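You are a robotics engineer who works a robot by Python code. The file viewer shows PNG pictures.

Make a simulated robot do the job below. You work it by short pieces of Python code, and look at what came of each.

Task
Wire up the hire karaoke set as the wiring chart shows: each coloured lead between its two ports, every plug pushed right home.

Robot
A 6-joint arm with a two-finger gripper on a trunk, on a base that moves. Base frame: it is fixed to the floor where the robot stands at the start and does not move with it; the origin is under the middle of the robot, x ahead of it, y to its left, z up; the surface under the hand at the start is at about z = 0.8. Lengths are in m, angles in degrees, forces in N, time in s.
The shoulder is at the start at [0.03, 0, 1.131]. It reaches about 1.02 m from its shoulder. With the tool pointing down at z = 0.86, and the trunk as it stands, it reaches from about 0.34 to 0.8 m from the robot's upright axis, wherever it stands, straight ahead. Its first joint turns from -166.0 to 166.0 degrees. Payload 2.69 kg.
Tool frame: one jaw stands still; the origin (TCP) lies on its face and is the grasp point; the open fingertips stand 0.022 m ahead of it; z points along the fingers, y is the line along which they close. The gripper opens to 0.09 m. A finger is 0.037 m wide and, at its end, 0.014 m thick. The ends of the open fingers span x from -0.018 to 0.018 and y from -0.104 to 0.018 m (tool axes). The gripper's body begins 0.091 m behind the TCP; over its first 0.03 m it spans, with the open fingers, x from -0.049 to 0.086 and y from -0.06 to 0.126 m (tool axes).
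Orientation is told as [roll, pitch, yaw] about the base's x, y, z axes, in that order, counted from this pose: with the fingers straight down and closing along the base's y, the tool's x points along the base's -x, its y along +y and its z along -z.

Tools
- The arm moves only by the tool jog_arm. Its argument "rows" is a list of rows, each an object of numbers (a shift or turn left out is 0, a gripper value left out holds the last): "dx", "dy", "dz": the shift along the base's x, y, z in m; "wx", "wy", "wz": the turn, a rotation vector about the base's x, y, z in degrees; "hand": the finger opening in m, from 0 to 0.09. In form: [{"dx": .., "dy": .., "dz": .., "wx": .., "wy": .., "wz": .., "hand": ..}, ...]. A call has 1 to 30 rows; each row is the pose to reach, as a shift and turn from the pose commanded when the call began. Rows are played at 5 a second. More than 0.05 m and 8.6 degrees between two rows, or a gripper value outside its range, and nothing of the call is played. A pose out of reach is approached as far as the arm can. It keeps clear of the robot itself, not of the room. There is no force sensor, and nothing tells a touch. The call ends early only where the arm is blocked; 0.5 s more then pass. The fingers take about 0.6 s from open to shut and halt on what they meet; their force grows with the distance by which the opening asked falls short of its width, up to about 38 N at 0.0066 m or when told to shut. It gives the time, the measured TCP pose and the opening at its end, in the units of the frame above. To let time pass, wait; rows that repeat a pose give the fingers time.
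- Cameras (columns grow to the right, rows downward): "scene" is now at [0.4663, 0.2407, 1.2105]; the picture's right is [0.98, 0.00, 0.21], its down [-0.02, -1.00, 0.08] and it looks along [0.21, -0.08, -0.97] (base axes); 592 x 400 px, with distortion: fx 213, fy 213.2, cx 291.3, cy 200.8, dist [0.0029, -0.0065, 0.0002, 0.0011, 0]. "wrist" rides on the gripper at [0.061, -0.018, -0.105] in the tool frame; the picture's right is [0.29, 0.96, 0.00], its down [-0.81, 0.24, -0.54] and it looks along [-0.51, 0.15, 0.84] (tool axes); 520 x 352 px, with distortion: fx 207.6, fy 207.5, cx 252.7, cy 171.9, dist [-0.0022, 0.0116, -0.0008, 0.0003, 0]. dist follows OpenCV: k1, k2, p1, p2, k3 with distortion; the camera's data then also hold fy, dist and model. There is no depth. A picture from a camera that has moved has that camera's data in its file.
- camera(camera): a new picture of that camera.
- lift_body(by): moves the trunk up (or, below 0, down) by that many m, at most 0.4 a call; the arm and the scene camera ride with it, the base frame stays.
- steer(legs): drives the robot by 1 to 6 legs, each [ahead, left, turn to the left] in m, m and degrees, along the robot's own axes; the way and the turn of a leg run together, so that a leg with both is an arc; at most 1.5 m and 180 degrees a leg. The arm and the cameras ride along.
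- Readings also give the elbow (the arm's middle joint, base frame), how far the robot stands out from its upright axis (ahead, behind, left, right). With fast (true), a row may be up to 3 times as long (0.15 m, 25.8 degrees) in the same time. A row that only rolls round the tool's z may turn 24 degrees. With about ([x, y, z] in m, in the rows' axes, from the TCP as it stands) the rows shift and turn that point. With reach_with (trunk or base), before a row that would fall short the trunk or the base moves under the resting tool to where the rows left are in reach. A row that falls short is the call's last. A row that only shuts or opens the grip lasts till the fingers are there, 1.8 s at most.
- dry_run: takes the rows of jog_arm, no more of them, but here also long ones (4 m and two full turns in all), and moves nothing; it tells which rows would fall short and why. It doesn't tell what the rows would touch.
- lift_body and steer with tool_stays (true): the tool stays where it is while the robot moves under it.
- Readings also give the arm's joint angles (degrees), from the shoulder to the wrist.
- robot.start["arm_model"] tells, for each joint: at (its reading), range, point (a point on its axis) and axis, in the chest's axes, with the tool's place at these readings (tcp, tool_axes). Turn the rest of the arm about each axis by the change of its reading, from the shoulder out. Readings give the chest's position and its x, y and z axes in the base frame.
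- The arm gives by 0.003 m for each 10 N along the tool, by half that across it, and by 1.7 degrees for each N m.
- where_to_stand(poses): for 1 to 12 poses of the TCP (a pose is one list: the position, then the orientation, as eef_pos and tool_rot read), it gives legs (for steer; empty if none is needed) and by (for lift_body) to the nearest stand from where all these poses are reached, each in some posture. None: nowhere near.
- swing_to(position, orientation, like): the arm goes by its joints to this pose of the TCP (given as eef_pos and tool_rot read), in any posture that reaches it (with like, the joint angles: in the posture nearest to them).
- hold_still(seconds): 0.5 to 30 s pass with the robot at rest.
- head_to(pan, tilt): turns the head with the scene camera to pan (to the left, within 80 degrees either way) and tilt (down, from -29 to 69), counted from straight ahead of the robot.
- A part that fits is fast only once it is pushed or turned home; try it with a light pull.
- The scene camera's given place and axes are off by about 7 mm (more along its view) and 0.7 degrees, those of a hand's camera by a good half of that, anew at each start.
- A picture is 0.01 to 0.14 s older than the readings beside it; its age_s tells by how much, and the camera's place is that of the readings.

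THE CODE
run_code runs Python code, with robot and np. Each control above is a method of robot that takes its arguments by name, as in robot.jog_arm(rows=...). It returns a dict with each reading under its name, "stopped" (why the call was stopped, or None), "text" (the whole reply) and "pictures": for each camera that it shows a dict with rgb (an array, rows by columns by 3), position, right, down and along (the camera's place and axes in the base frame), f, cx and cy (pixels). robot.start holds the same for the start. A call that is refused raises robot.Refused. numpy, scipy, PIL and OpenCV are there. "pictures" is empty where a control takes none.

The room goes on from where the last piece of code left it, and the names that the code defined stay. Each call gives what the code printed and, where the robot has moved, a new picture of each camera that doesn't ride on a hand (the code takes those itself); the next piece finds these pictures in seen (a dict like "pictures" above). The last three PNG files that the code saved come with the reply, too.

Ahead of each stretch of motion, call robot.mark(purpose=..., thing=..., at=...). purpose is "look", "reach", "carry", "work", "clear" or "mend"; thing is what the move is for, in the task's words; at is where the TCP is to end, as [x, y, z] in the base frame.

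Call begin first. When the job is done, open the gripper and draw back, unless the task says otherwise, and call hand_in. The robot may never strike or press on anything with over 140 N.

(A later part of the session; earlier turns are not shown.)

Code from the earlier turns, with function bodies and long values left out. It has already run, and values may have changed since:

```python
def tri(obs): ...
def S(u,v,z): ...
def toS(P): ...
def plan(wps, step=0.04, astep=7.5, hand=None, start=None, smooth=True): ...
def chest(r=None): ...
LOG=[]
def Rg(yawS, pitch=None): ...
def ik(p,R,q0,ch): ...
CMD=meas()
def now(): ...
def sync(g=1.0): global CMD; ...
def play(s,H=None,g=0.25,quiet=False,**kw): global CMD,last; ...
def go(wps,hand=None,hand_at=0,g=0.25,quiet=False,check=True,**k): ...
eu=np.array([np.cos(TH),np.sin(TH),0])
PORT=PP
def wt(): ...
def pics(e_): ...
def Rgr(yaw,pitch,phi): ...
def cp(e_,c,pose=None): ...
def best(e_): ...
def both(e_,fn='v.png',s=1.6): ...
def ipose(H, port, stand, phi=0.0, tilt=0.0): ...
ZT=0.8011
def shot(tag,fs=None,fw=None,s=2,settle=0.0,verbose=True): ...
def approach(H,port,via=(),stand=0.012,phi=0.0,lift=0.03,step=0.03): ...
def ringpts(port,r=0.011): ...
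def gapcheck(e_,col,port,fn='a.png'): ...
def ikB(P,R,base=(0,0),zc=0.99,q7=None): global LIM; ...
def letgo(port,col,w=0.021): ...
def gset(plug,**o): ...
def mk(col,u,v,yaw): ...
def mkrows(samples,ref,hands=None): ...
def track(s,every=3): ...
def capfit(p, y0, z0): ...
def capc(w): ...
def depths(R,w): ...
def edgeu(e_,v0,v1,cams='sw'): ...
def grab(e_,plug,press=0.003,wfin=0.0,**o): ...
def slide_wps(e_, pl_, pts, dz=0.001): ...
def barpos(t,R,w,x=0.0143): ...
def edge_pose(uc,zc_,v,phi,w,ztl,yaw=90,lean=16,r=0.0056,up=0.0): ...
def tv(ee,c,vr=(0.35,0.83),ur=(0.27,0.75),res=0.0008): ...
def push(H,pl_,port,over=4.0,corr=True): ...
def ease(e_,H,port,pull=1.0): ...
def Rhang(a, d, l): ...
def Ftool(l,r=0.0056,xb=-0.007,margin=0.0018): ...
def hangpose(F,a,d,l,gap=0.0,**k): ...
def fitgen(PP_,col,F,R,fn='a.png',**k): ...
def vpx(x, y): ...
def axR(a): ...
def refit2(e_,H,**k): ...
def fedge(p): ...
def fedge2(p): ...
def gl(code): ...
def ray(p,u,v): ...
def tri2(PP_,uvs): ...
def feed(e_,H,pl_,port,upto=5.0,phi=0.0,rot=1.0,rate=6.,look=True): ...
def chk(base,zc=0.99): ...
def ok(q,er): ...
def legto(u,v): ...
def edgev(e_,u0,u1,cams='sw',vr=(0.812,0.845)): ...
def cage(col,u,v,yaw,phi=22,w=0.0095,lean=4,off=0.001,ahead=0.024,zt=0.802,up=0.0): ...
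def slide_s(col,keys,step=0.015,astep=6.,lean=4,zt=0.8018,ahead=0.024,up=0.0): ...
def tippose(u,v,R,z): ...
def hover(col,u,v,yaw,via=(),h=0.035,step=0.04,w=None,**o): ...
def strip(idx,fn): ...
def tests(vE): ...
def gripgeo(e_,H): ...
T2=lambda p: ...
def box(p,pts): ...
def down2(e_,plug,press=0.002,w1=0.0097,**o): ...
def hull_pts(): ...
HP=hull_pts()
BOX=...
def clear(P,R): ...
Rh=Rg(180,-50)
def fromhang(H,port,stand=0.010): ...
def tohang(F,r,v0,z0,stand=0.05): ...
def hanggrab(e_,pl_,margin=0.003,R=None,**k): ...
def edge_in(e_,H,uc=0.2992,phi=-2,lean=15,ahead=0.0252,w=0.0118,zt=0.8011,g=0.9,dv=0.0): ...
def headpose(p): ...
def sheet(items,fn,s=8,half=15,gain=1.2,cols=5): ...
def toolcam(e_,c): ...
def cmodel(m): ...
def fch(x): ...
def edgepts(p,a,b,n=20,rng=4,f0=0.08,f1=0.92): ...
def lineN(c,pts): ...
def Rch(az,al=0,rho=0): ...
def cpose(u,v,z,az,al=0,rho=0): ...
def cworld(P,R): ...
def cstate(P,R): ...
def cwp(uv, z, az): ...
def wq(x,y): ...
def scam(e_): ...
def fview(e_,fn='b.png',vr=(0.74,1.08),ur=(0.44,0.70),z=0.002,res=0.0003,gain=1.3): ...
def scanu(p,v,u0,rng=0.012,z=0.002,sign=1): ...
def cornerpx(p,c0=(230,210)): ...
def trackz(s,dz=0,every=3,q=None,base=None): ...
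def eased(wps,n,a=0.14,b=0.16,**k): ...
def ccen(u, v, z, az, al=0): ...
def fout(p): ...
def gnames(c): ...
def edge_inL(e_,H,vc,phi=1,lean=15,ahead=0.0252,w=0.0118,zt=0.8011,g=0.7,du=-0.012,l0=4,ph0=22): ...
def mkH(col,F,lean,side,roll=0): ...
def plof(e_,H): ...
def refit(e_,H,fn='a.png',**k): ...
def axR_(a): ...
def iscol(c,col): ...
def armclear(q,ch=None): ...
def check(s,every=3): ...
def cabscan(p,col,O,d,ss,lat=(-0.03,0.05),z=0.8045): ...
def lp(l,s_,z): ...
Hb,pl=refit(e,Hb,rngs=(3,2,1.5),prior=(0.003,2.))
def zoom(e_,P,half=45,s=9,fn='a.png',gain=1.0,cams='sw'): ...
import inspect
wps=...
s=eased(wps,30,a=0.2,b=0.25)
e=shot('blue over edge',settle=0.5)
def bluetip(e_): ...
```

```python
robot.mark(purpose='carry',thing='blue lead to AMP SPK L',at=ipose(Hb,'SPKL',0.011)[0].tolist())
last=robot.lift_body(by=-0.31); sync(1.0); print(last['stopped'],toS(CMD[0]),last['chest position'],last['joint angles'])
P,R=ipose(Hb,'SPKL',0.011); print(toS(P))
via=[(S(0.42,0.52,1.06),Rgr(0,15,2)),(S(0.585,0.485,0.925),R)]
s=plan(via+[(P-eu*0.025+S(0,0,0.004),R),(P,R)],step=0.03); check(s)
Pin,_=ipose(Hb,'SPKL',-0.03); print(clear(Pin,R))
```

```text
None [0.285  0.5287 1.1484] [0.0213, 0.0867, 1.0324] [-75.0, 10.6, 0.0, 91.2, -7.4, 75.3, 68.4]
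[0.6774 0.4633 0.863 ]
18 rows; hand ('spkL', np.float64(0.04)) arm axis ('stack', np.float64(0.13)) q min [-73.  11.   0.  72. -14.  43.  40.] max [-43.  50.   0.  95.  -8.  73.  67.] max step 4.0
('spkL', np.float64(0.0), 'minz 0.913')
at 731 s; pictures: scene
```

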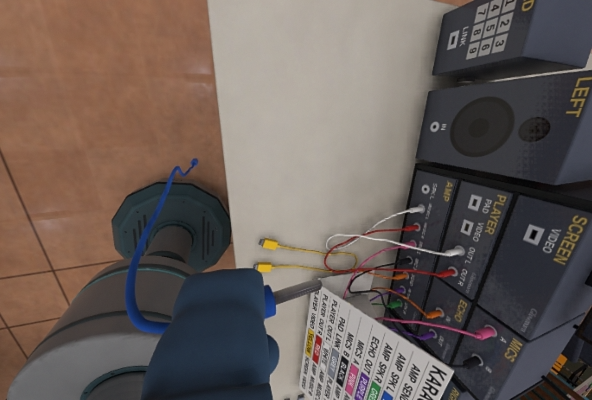

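```python
print({k:np.round(v,3).tolist() for k,v in BOX.items()}); print(len(HP))
Q=toS(Pin+HP@R.T); i=np.argsort(-Q[:,0])[:10]
for j in i: print(HP[j].round(3),Q[j].round(4))
print(toS(Pin), np.round(Hb['F']*1e3,1), Hb['R'].round(3))
for k,e_ in enumerate(LOG):
    if 'pushed' in e_.get('tag','') : print(k,e_['tag'],toS(best(e_)[0]).round(4),clear(*best(e_)))
```

```text
{'spkR': [[0.744, -0.104, 0.8], [0.9, 0.045, 1.04]], 'stack': [[0.744, 0.056, 0.8], [0.95, 0.51, 1.09]], 'spkL': [[0.744, 0.52, 0.8], [0.9, 0.67, 1.04]], 'pad': [[0.744, 0.7, 0.8], [0.85, 0.81, 0.945]], 'chart': [[0.56, -0.205, 0.8], [0.67, 0.225, 1.075]], 'chartlow': [[0.5, -0.2, 0.8], [0.56, 0.235, 0.99]], 'chartfoot': [[0.445, -0.195, 0.8], [0.5, 0.235, 0.9]]}
144
[-0.045  0.055 -0.055] [0.7453 0.5192 0.928 ]
[-0.045  0.105 -0.055] [0.7437 0.5692 0.928 ]
[-0.049 -0.06  -0.091] [0.7433 0.4041 0.9637]
[-0.049 -0.033 -0.091] [0.7424 0.4306 0.9637]
[-0.049 -0.007 -0.091] [0.7416 0.4572 0.9637]
[-0.049  0.02  -0.091] [0.7407 0.4838 0.9637]
[-0.049  0.046 -0.091] [0.7399 0.5103 0.9637]
[-0.049  0.073 -0.091] [0.739  0.5369 0.9637]
[-0.06  0.   -0.14] [0.7389 0.464  1.0139]
[-0.049  0.099 -0.091] [0.7381 0.5634 0.9637]
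[0.7184 0.4633 0.863 ] [-20.7  -7.4  21.1] [[-0.963  0.08  -0.256]
 [-0.032  0.913  0.406]
 [ 0.267  0.399 -0.877]]
34 green pushed [0.7149 0.1128 0.8508] ('chart', np.float64(-0.053), 'minz 0.901')
36 green pushed2 [0.7157 0.1125 0.8508] ('chart', np.float64(-0.054), 'minz 0.901')
55 purple pushed [0.7193 0.1618 0.855 ] ('chart', np.float64(-0.054), 'minz 0.905')
64 purple pushed [0.7129 0.1207 0.9549] ('chart', np.float64(-0.05), 'minz 0.970')
70 white pushed out [0.5634 0.813  0.8252] ('pad', np.float64(0.125), 'minz 0.887')
83 pink pushed [0.7196 0.3133 0.8633] ('stack', np.float64(-0.006), 'minz 0.914')
84 pink pushed2 [0.7196 0.3134 0.8633] ('stack', np.float64(-0.006), 'minz 0.914')
92 black pushed [0.7179 0.2634 0.863 ] ('chart', np.float64(-0.025), 'minz 0.914')
110 orange pushed [0.7165 0.2127 0.858 ] ('chart', np.float64(-0.051), 'minz 0.908')
118 orange pushed [0.7164 0.1901 0.9526] ('chart', np.float64(-0.052), 'minz 0.965')
124 black pushed [0.7134 0.159  1.0501] ('chart', np.float64(0.011), 'minz 1.086')
136 red pushed [0.717  0.3619 0.8581] ('stack', np.float64(0.0), 'minz 0.908')
142 red pushed [0.7134 0.3065 0.9549] ('chartlow', np.float64(0.015), 'minz 0.968')
148 pink pushed [0.7154 0.2415 1.0478] ('chart', np.float64(-0.012), 'minz 1.062')
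185 white pushed [0.7166 0.4117 0.8576] ('stack', np.float64(0.001), 'minz 0.908')
194 white pushed [0.7123 0.3603 0.9547] ('stack', np.float64(0.031), 'minz 0.970')
195 white pushed2 [0.7123 0.3603 0.9548] ('stack', np.float64(0.031), 'minz 0.970')
at 731 s; pictures: none, as the robot has not moved
```

```python
e,Hb,pl=approach(Hb,'SPKL',via=[(S(0.42,0.52,1.06),Rgr(0,15,2)),(S(0.585,0.485,0.925),None)],stand=0.011,lift=0)
```

```text
t 735.3 uvz [0.6789 0.4634 0.8629] err mm [ 1.5  0.1 -0.1] aerr 0.32 w 0.0101 q [-42.8, 49.7, 0.0, 73.3, -12.2, 44.5, 41.0] zc 1.0337
  reg {'s': ['SPKL'], 'w': ['LIN', 'LINK']} rms 0.04 d [ 0.3 -0.1 -0. ] vs cmd [1.  0.5 0.1]
blue F [0.7042 0.4572 0.8484] ypr [-0.3  0.6  0. ] tip [0.7342 0.457  0.8487] {} n [(31, 64), (32, 34)] med 0.21
  in tool F [-20.8  -7.3  21. ] lean 15.0 side -1.7
  tip-port [-10.    0.3   0.5]  face-port [-40.    0.4   0.2] ypr [-0.3  0.6  0. ]
at 736 s; pictures: scene, v.png, a.png
```

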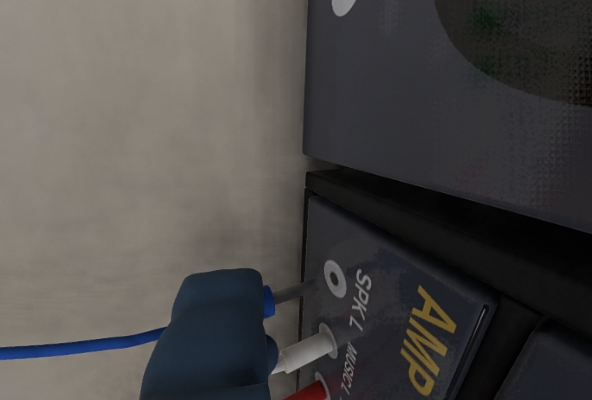

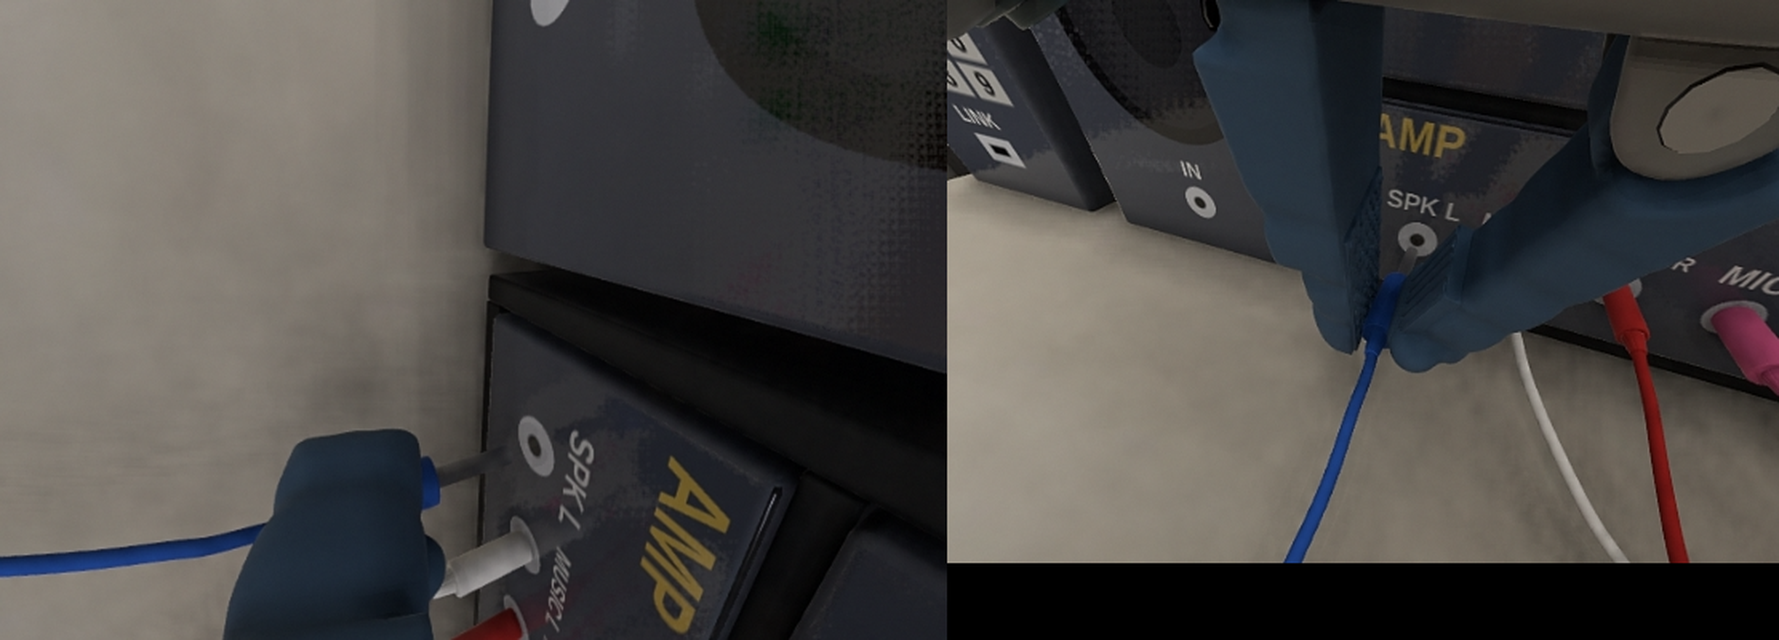

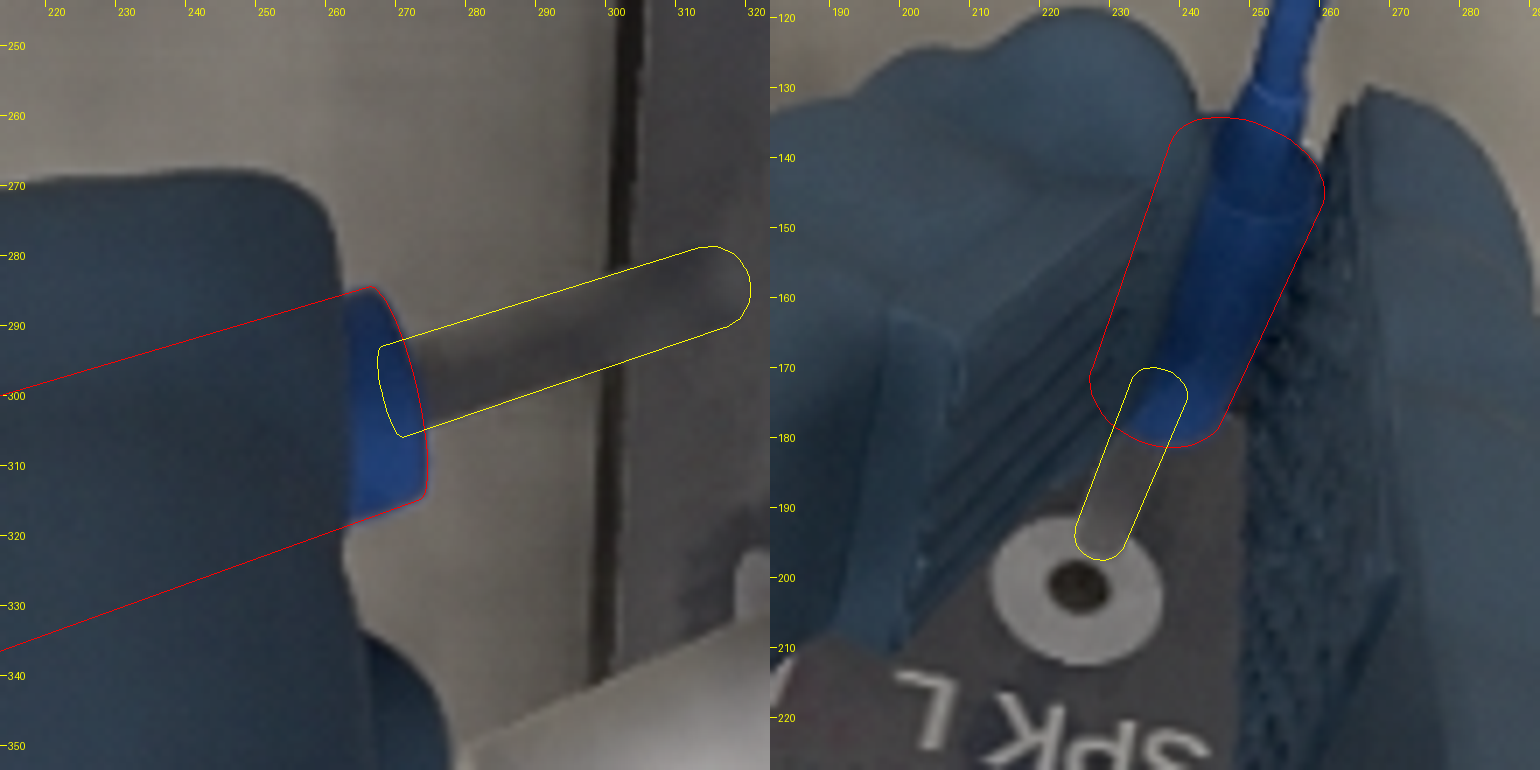

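```python
e,Hb,pl=feed(e,Hb,pl,'SPKL',upto=-2.5)
d=(toS(pl['tip'])-toS(PORT['SPKL']))*1000
if np.hypot(d[1],d[2])<0.8:
    e,Hb,pl=feed(e,Hb,pl,'SPKL',upto=24)
```

```text
t 737.1 uvz [0.6844 0.4646 0.8644] err mm [-0.6  1.8  1.4] aerr 0.24 w 0.0101 q [-42.3, 50.7, 0.0, 71.0, -11.2, 46.1, 39.2] zc 1.0337
  reg {'s': [], 'w': ['LIN', 'LINK']} rms 0.01 d [ 0.5 -0.2 -0.1] vs cmd [0.5 0.9 0.9]
blue F [0.7112 0.4571 0.8488] ypr [-1.6 -0.4  0. ] tip [0.7412 0.4562 0.8486] {} n [(30, 0), (20, 0)] med 0.09
  in tool F [-20.7  -7.5  21.1] lean 15.3 side -3.6
  tip-port [-3.  -0.5  0.4]  face-port [-33.    0.3   0.7] ypr [-1.6 -0.4  0. ]
t 738.8 uvz [0.7062 0.4628 0.8623] err mm [-5.6  1.1  0.2] aerr 0.59 w 0.0094 q [-41.1, 53.7, 0.0, 65.2, -9.9, 48.6, 35.3] zc 1.034
  reg {'s': [], 'w': ['LIN']} rms 0.01 d [ 0.  -0.2 -0.3] vs cmd [-4.1  1.3  1. ]
blue F [0.7334 0.4566 0.8483] ypr [-1.1 -0.2  0. ] tip [0.7634 0.456  0.8482] {} n [(32, 0), (26, 0)] med 0.18
  in tool F [-20.8  -7.8  20.8] lean 15.1 side -4.5
  tip-port [19.2 -0.7  0. ]  face-port [-10.8  -0.2   0.2] ypr [-1.1 -0.2  0. ]
at 739 s; pictures: scene, a.png
```

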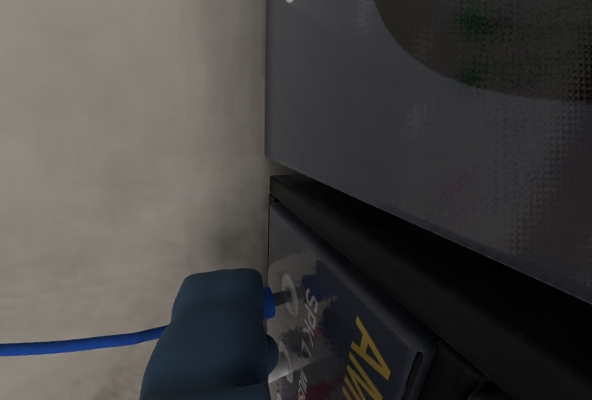

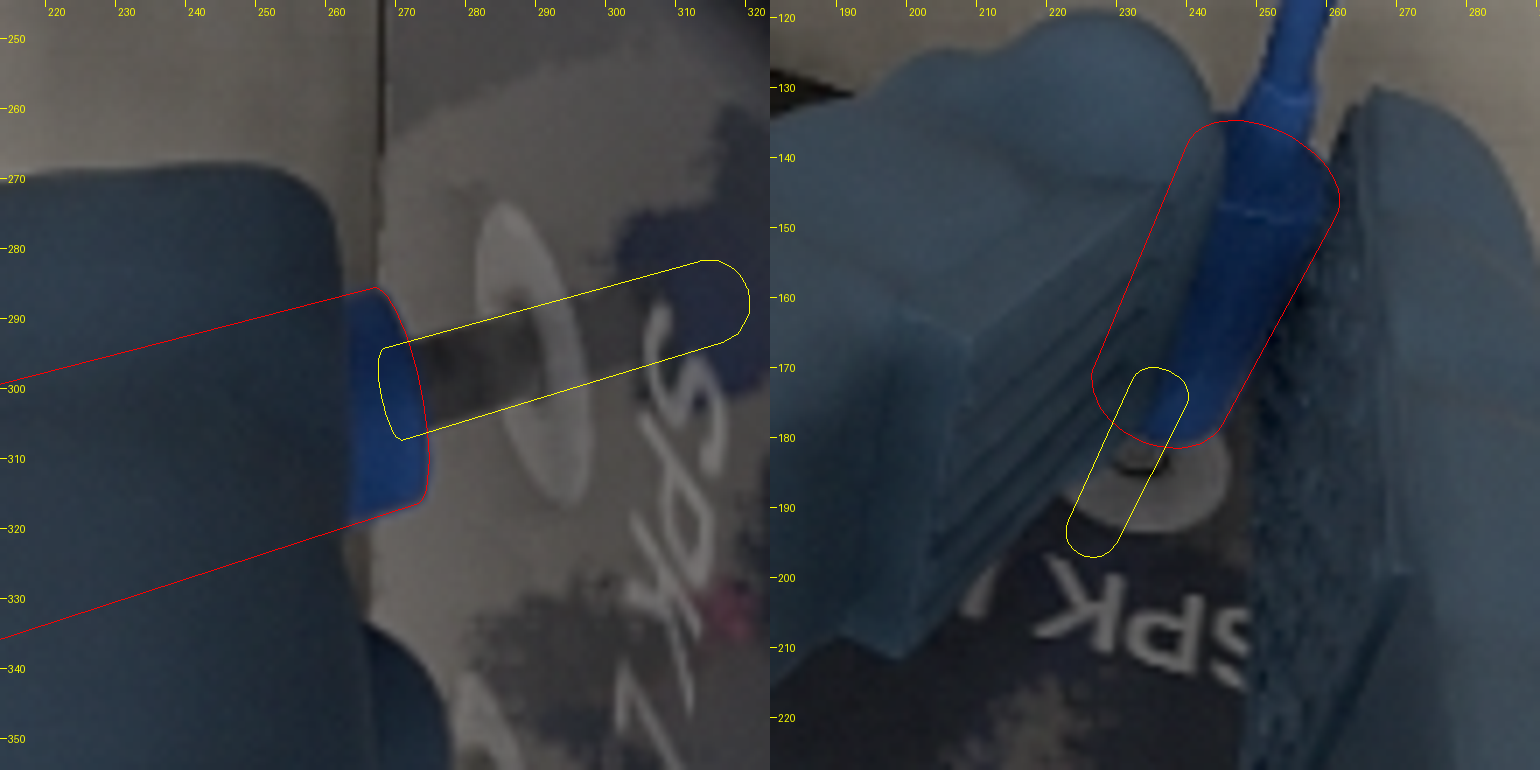

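```python
e,Hb,pl=push(Hb,pl,'SPKL',over=3.0)
```

```text
t 740.4 uvz [0.7182 0.4642 0.8636] err mm [-7.3  2.4  1.6] aerr 1.23 w 0.0094 q [-40.6, 55.8, 0.0, 61.1, -9.4, 51.0, 34.6] zc 1.0323
  reg {'s': [], 'w': ['LIN']} rms 0.01 d [-0.  -0.2 -0.3] vs cmd [-7.3  1.5  1.3]
blue F [0.744  0.4563 0.8483] ypr [-2.2 -0.7  0. ] tip [0.7739 0.4551 0.8479] {} n [(34, 0), (24, 0)] med 0.13
  in tool F [-20.8  -8.3  21. ] lean 15.1 side -5.2
  tip-port [29.7 -1.6 -0.3]  face-port [-0.3 -0.5  0.1] ypr [-2.2 -0.7  0. ]
at 741 s; pictures: scene, a.png
```

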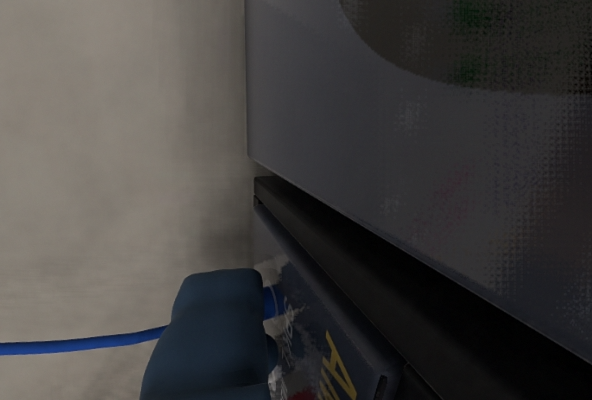

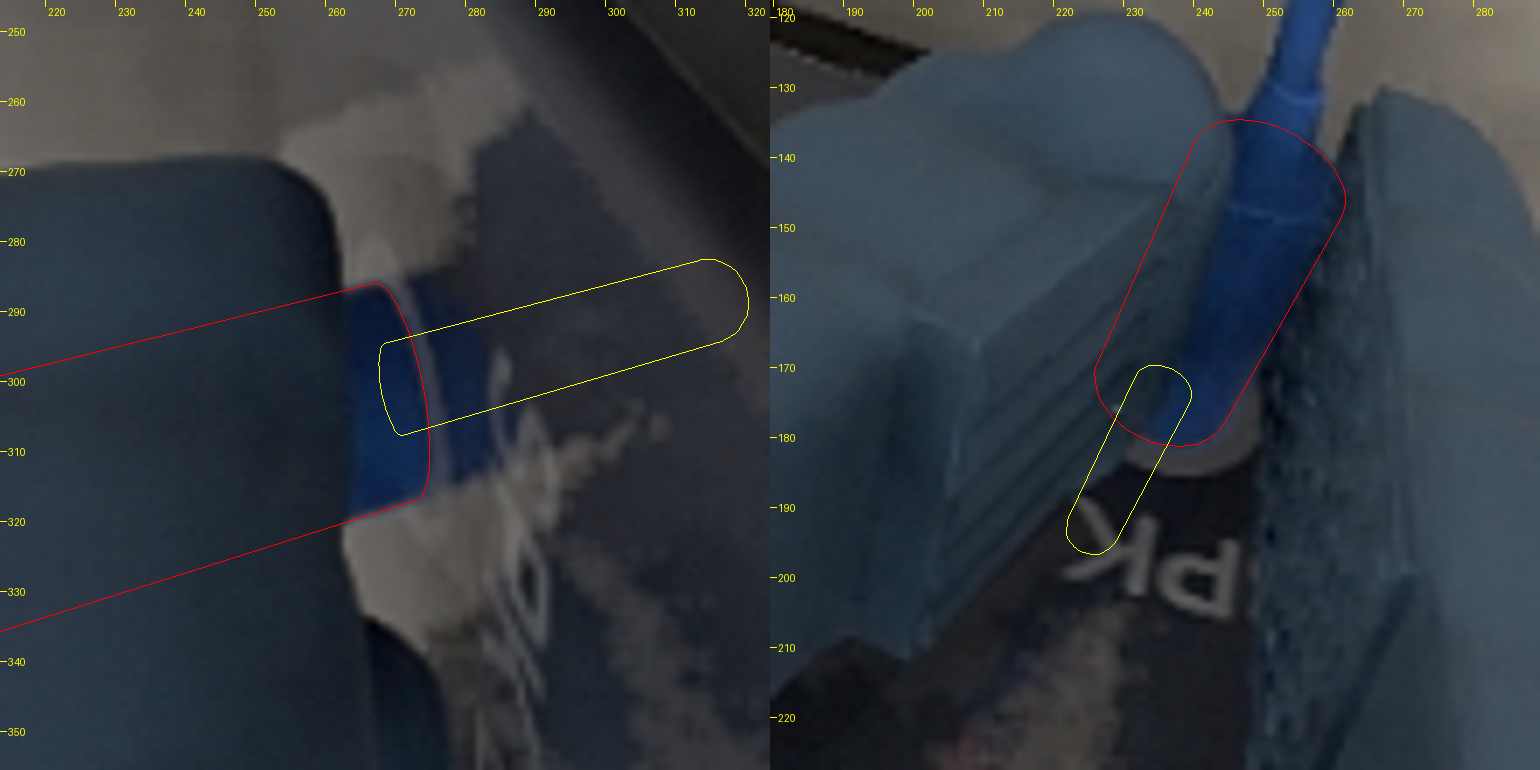

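```python
e,Hb,pl=ease(e,Hb,'SPKL',pull=2.0)
```

```text
t 742.3 uvz [0.7178 0.4639 0.8634] err mm [1.6 2.1 1.4] aerr 0.42 w 0.0094 q [-40.9, 54.5, 0.0, 63.6, -10.2, 48.5, 35.1] zc 1.0331
  reg {'s': [], 'w': ['LIN']} rms 0.01 d [ 0.5 -0.6 -0.4] vs cmd [1.9 1.3 0.9]
blue F [0.7442 0.4562 0.8482] ypr [-2.3 -0.2  0. ] tip [0.7742 0.455  0.8481] {} n [(35, 0), (28, 0)] med 0.11
  in tool F [-20.7  -8.4  21.1] lean 15.7 side -5.8
  tip-port [30.  -1.7 -0.1]  face-port [-0.  -0.5  0. ] ypr [-2.3 -0.2  0. ]
at 742 s; pictures: scene, a.png
```

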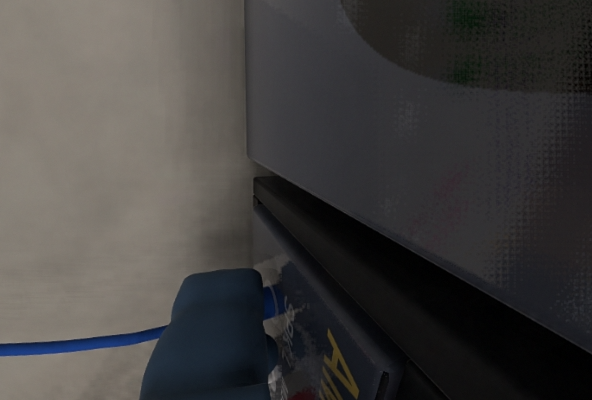

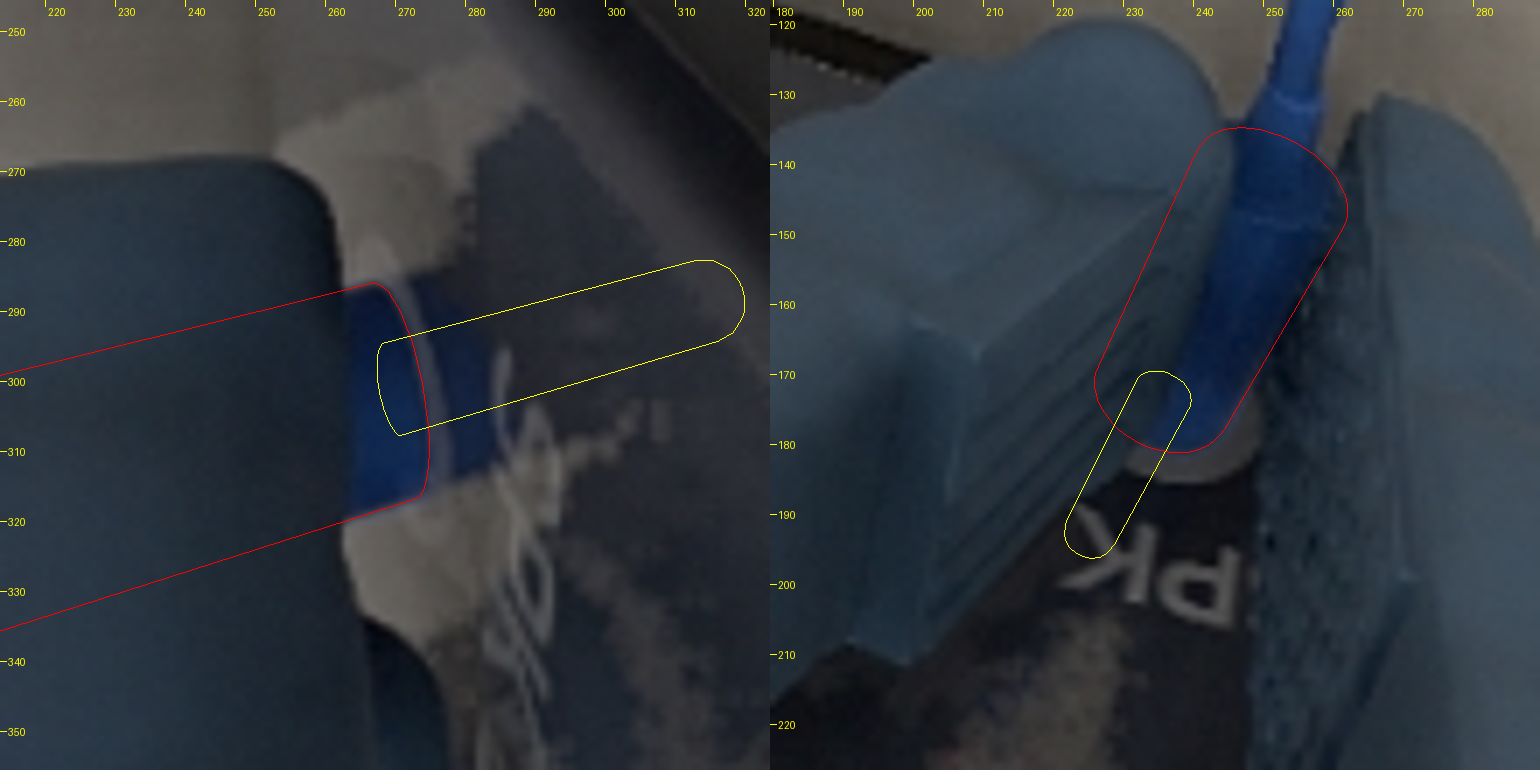

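```python
p=cp(e,'s')
for px in [(0,349),(80,343)]:
    o,d=ray(p,*px)
    for z in (0.805,0.83): print(px,z,toS(o+d*(z-o[2])/d[2]).round(3))
print([(k,e_['tag']) for k,e_ in enumerate(LOG) if '2' in e_['tag']])
```

```text
(0, 349) 0.805 [0.62  0.432 0.805]
(0, 349) 0.83 [0.639 0.454 0.83 ]
(80, 343) 0.805 [0.65  0.423 0.805]
(80, 343) 0.83 [0.663 0.446 0.83 ]
[(11, 'green1 at2'), (18, 'green1 in28'), (23, 'green2 hover'), (24, 'green2 at'), (25, 'green2 closed'), (26, 'green2 closed'), (27, 'green2 turned'), (28, 'green2 hover'), (32, 'green2 open'), (36, 'green pushed2'), (37, 'green eased2'), (47, 'purple edge open2'), (57, 'purple2 look'), (58, 'purple2 after base'), (59, 'purple2 prehang'), (60, 'purple2 around'), (61, 'purple2 closed'), (73, 'white held 2'), (78, 'pink1 high2'), (84, 'pink pushed2'), (90, 'black pre MIC2'), (91, 'black in MIC2'), (100, 'orange lifted2'), (103, 'orange tow2'), (112, 'orange2 prehang'), (113, 'orange2 prehang b'), (114, 'orange2 closed'), (120, 'black2 prehang'), (121, 'black2 closed'), (138, 'red2 prehang'), (139, 'red2 closed'), (144, 'pink2 prehang'), (145, 'pink2 closed'), (153, 'chart2 pre'), (154, 'chart2 closed'), (155, 'chart2 lifted'), (156, 'chart2 high'), (157, 'chart2 driven'), (158, 'chart2 out'), (159, 'chart2 low'), (165, 'floor lift2'), (170, 'chart down2'), (174, 'white look2'), (175, 'white hover2'), (178, 'white pinched2'), (188, 'white2 prehang'), (189, 'white2 prehang b'), (190, 'white2 closed'), (195, 'white pushed2'), (197, 'white2 free'), (205, 'blue up2')]
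at 742 s; pictures: none, as the robot has not moved
```

```python
for k in (120,144): print(LOG[k]['tag'],toS(best(LOG[k])[0]).round(3),LOG[k].get('chest position'))
wps,Pg=tohang(S(0.25,0.485,0.69),0.0073,0.463,0.863,stand=0.06)
t,R=now(); ret=(t-R[:,2]*0.045-eu*0.03,R)
s=plan([ret]+wps,step=0.04); check(s)
for w_ in wps: print(toS(w_[0]).round(3))
```

```text
black2 prehang [0.209 0.2   0.763] None
pink2 prehang [0.213 0.253 0.769] None
29 rows; hand ('stack', np.float64(0.016)) arm axis ('stack', np.float64(0.107)) q min [-104.   17.    0.   67.  -79.   29.   -9.] max [-41.  52.   0. 131. -10.  53.  88.] max step 20.0
[0.6   0.465 0.913]
[0.42 0.47 0.99]
[0.24  0.474 0.89 ]
[0.205 0.474 0.804]
[0.205 0.474 0.774]
at 742 s; pictures: none, as the robot has not moved
```

```python
letgo('SPKL','blue',0.021)
t,R=now(); ret=(t-R[:,2]*0.025-eu*0.03,R)
robot.mark(purpose='reach',thing='blue lead, second plug',at=Pg.tolist())
go([ret]+wps,hand=0.024,g=0,step=0.035,astep=6.5)
e=shot('blue2 prehang',settle=0.5); both(e)
```

```text
t 752.6 uvz [0.2044 0.4724 0.7746] err mm [-0.8 -1.3  0.4] aerr 0.17 w 0.0239 q [-103.7, 44.3, 0.0, 129.2, -79.5, 51.0, -7.9] zc 1.0331
  reg {'s': ['LINK'], 'w': []} rms 0.02 d [-0.1  0.2 -0.8] vs cmd [-0.9 -0.6 -0.5]
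at 753 s; pictures: scene, v.png
```

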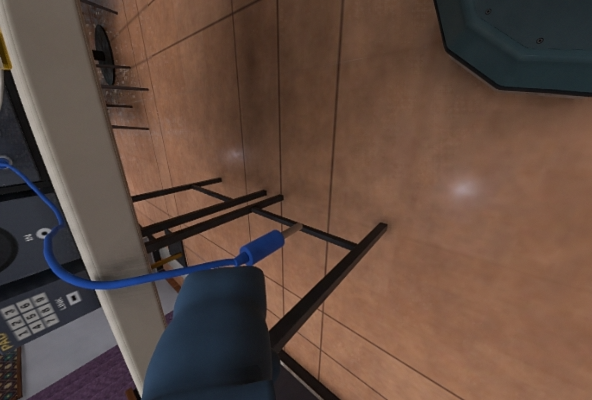

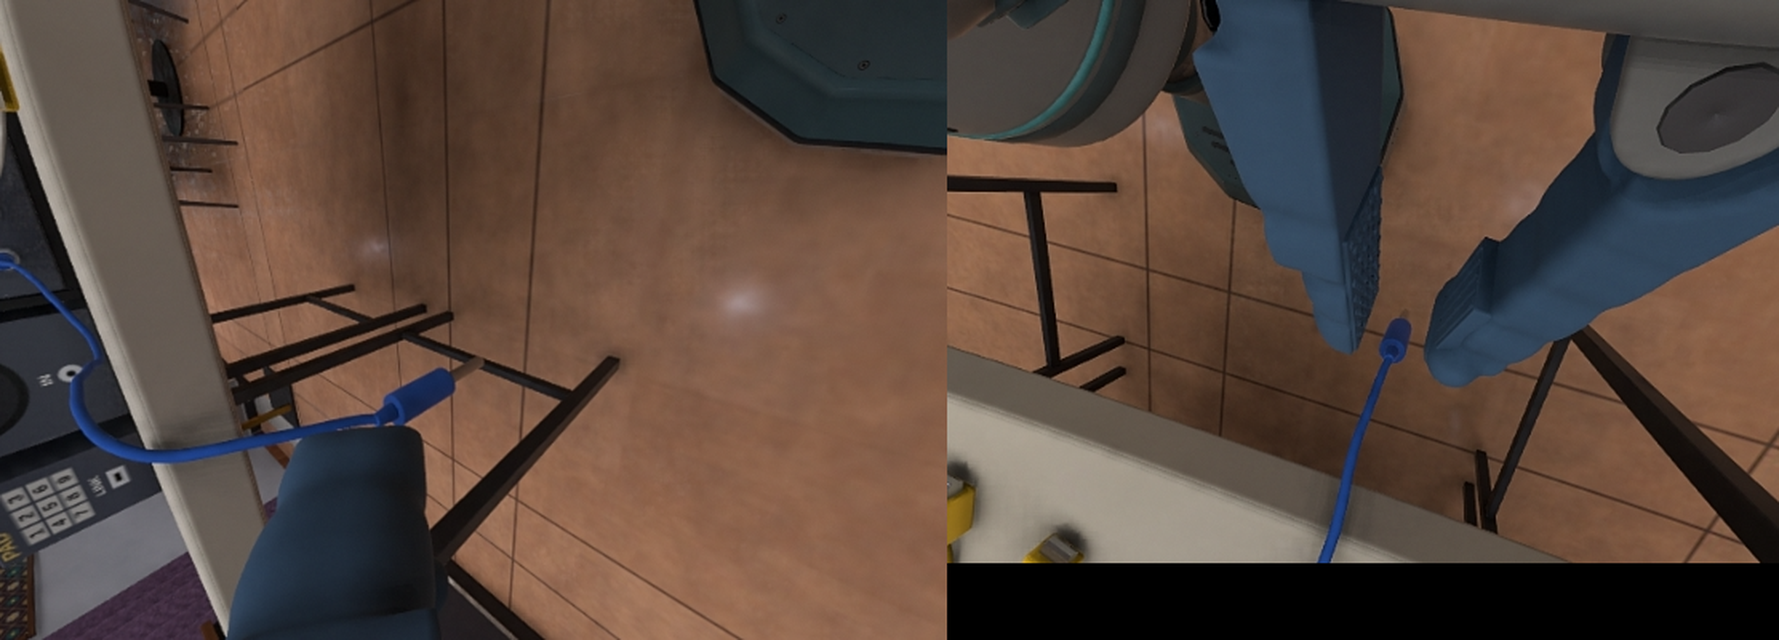

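```python
ps,pw=pics(e)
# wrist picture coordinates from the rotated view
def wpx(X,Y,s=1.6): return (519-(X/s-592),351-Y/s)
Ff,r1=tri([(ps,281,238),(pw,*wpx(1400,325))]); Fr,r2=tri([(ps,246,254),(pw,*wpx(1392,350))])
print(toS(Ff),r1,toS(Fr),r2,np.linalg.norm(Ff-Fr))
pl=fitgen(pics(e),'blue',Ff,axR_(Ff-Fr),rngs=(8,5,3,2,1.5),prior=(0.006,8.))
e2=shot('blue2 prehang b'); pl2=fitgen(pics(e2),'blue',pl['F'],pl['R'],rngs=(5,3,2,1.5),prior=(0.006,8.),fn='b.png')
```

```text
[0.2475 0.4836 0.6944] [0.0006, 0.0006] [0.2501 0.4836 0.7261] [0.0003, 0.0003] 0.03179763023942154
blue F [0.2493 0.4839 0.6963] axis [ 0.013  0.006 -1.   ]
  reg {'s': ['LINK'], 'w': []} rms 0.02 d [-0.1  0.2 -0.8] vs cmd [-0.9 -0.6 -0.5]
blue F [0.2494 0.4839 0.6963] axis [ 0.013  0.007 -1.   ]
at 753 s; pictures: a.png, b.png
```

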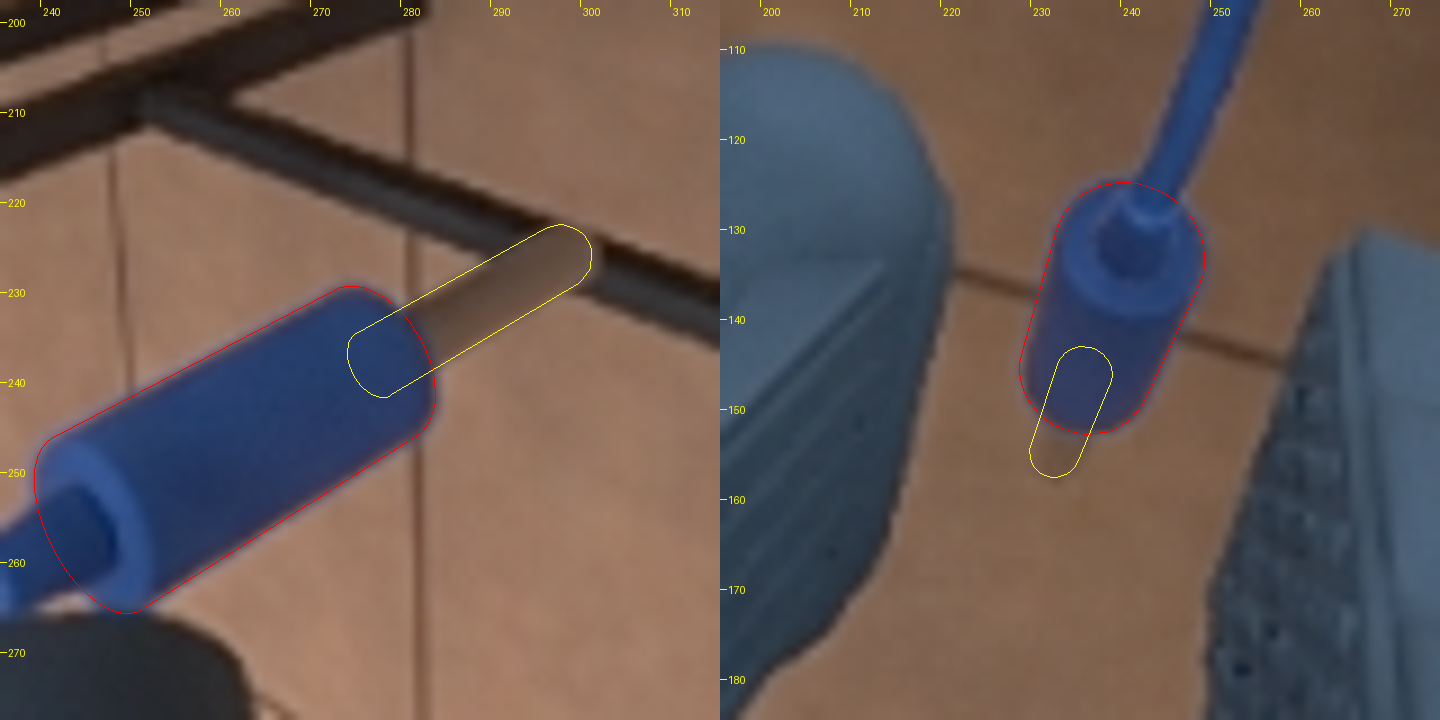

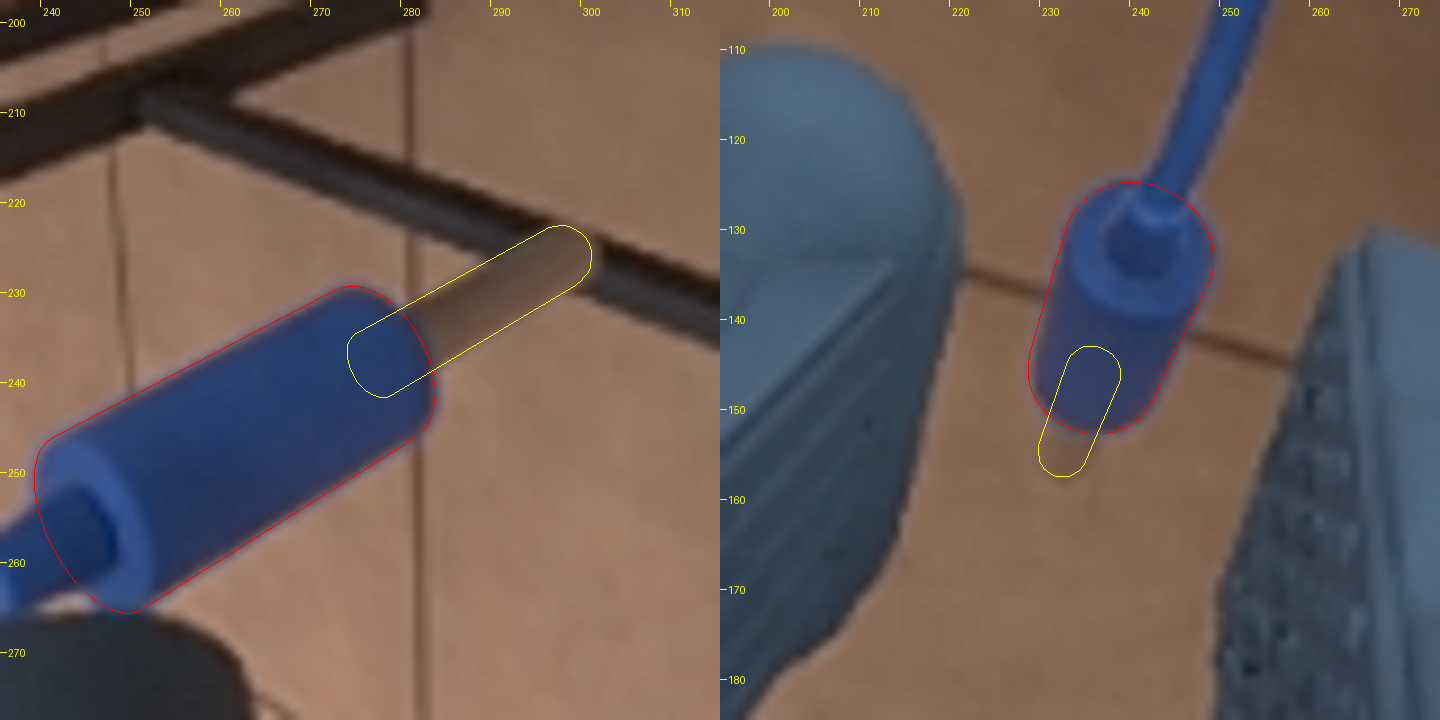

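```python
pl=pl2; e=e2
for l in (40,35,30):
    H_=mkH('blue',Ftool(l,r=0.0073,margin=0.003)*1e3,l,0)
    P,R=ipose(H_,'LIN',-0.03); print(l,(H_['F']*1e3).round(1),toS(P).round(4),clear(P,R),'tips z',np.round(P[2]-np.array(depths(R,0.012)),4))
    Rq=Rg(180,-(90-l)); Pb=pl['F']-Rq@H_['F']
    q,er=ik(Pb,Rq,np.array(last['joint angles'],float),chest()); print('   grab q',q.round(0),round(er,4),clear(Pb,Rq))
print(HP[np.argsort(toS(P+HP@R.T)[:,2])[:6]].round(3))
```

```text
40 [-24.3  -7.3  18.8] [0.7135 0.6038 0.8351] ('spkL', np.float64(0.031), 'minz 0.850') tips z [0.8088 0.8146]
   grab q [-97.  52.   0. 126. -90.  50.  -2.] 0.0 ('chartfoot', np.float64(0.269), 'minz 0.728')
35 [-25.   -7.3  16.9] [0.714  0.6038 0.8358] ('spkL', np.float64(0.025), 'minz 0.861') tips z [0.8096 0.8161]
   grab q [-99.  54.   0. 125. -89.  55.  -0.] 0.0 ('chartfoot', np.float64(0.273), 'minz 0.721')
30 [-25.5  -7.3  15. ] [0.7147 0.6038 0.8365] ('spkL', np.float64(0.018), 'minz 0.872') tips z [0.8105 0.8176]
   grab q [-100.   57.    0.  124.  -88.   60.    1.] 0.0 ('chartfoot', np.float64(0.277), 'minz 0.714')
[[ 0.086 -0.06  -0.091]
 [ 0.086 -0.033 -0.091]
 [ 0.086  0.02  -0.091]
 [ 0.086 -0.007 -0.091]
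 [ 0.01   0.055 -0.055]
 [ 0.01   0.105 -0.055]]
at 753 s; pictures: none, as the robot has not moved
```

```python
robot.mark(purpose='reach',thing='blue lead, second plug',at=(pl['F']-Rh@Ftool(40,r=0.0073,margin=0.003)).tolist())
e,Hb2,pl=hanggrab(e,pl,margin=0.003)
P,R=ipose(Hb2,'LIN',0.011); via=fromhang(Hb2,'LIN'); 
for v_ in via: print(toS(v_[0]).round(3))
s=plan([(v_[0],R if v_[1] is None else v_[1]) for v_ in via]+[(P-eu*0.025+S(0,0,0.004),R),(P,R)],step=0.03); check(s)
```

```text
t 755.3 uvz [0.2519 0.4777 0.7278] err mm [1.6 1.6 0.8] aerr 0.12 w 0.013 q [-96.9, 51.4, 0.0, 126.1, -89.2, 49.9, -3.2] zc 1.0331
  reg {'s': [], 'w': []} rms 0.00 d [0. 0. 0.] vs cmd [0.7 2.2 1.6]
blue F [0.2489 0.4852 0.6972] axis [ 0.005  0.004 -1.   ]
  in tool F [-25.4  -6.9  18.7] lean 40.3 side -0.3
   w 13.0  cap gap 1.1 at x -9.4 s -20.8 angle 1  q [-9.5 -6.8  5.2]  tips z 0.7029 0.7067
   ahead of finger 4.8
[0.235 0.476 0.787]
[0.235 0.476 0.89 ]
[0.42  0.536 0.918]
[0.6   0.602 0.866]
31 rows; hand ('spkL', np.float64(0.074)) arm axis ('spkL', np.float64(0.226)) q min [-99.  27.   0.  67. -88.  37.  -8.] max [-57.  60.   0. 131. -53.  53.  95.] max step 5.0
at 755 s; pictures: scene, a.png
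```

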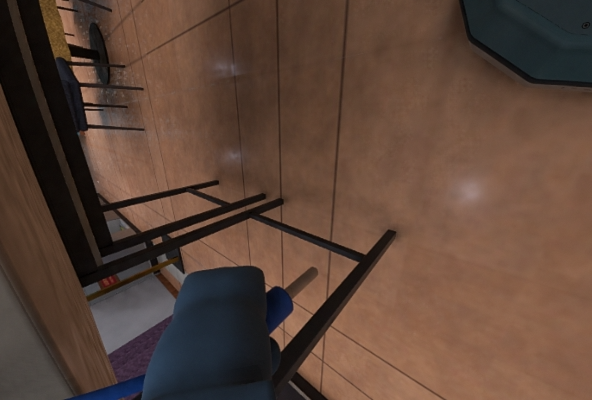

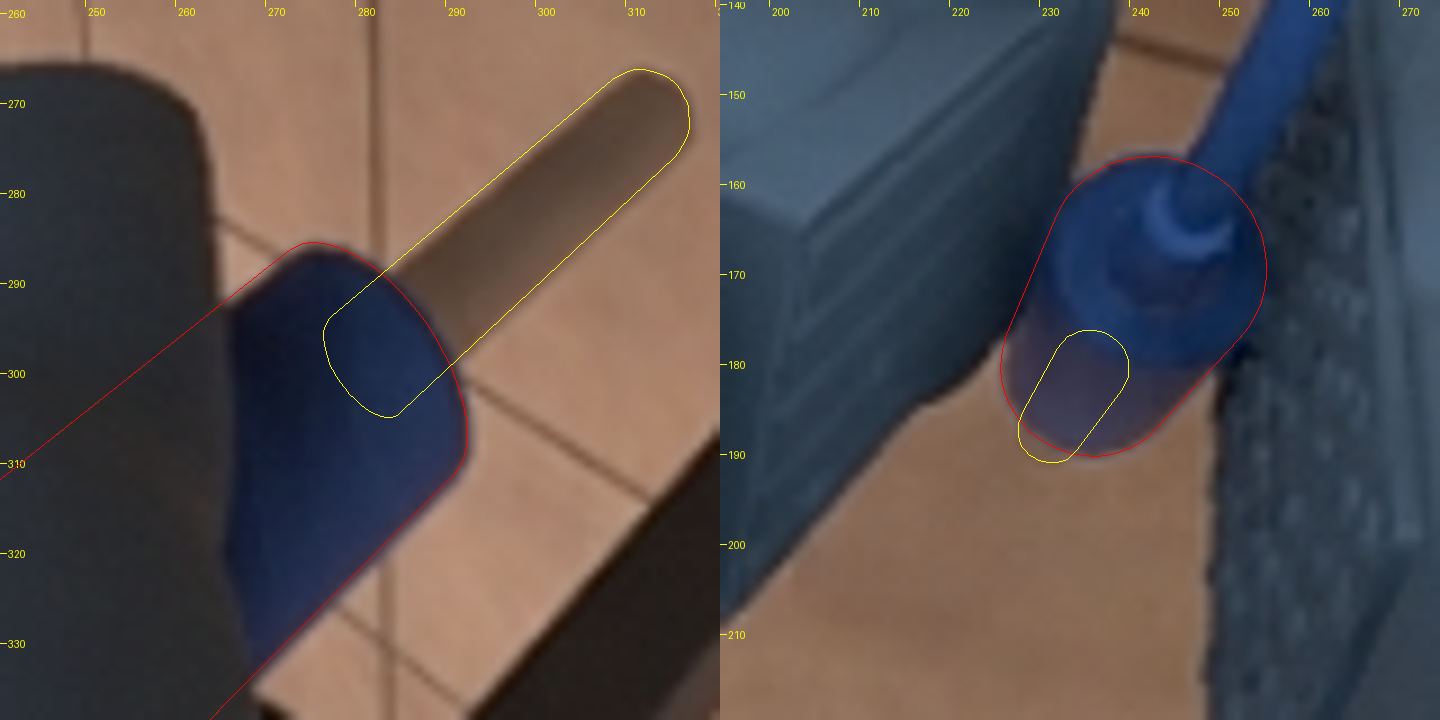

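```python
def tabclear(s):
    m=9
    for p,R_ in s:
        Q=toS(p+HP@R_.T); d=np.hypot(np.maximum(0.297-Q[:,0],0),np.maximum(Q[:,2]-ZT,0)); m=min(m,d.min())
    return round(m,3)
via=fromhang(Hb2,'LIN'); via[2]=(S(0.42,0.54,0.955),via[2][1]); via[3]=(S(0.59,0.60,0.885),None)
s=plan([(v_[0],R if v_[1] is None else v_[1]) for v_ in via]+[(P-eu*0.025+S(0,0,0.004),R),(P,R)],step=0.03); check(s); print(tabclear(s))
e,Hb2,pl=approach(Hb2,'LIN',via=via,stand=0.011,lift=0)
```

```text
31 rows; hand ('spkL', np.float64(0.074)) arm axis ('spkL', np.float64(0.226)) q min [-99.  26.   0.  67. -88.  37.  -8.] max [-57.  60.   0. 131. -53.  53.  95.] max step 6.0
0.047
t 762.9 uvz [0.6733 0.6038 0.8331] err mm [ 1.6  0.5 -1. ] aerr 0.43 w 0.013 q [-57.0, 59.1, 0.0, 67.3, -54.4, 37.2, 88.7] zc 1.0329
  reg {'s': ['LIN'], 'w': ['LINK']} rms 0.01 d [ 0.3 -0.9 -0.6] vs cmd [ 2.6 -0.6 -0.9]
blue F [0.7057 0.5963 0.8359] ypr [0.8 0.4 0. ] tip [0.7357 0.5967 0.8361] {} n [(67, 63), (56, 7)] med 0.19
  in tool F [-25.5  -6.5  18.4] lean 40.3 side 0.6
  tip-port [-8.5  0.1 -0.2]  face-port [-38.5  -0.3  -0.4] ypr [0.8 0.4 0. ]
at 763 s; pictures: scene, v.png, a.png
```

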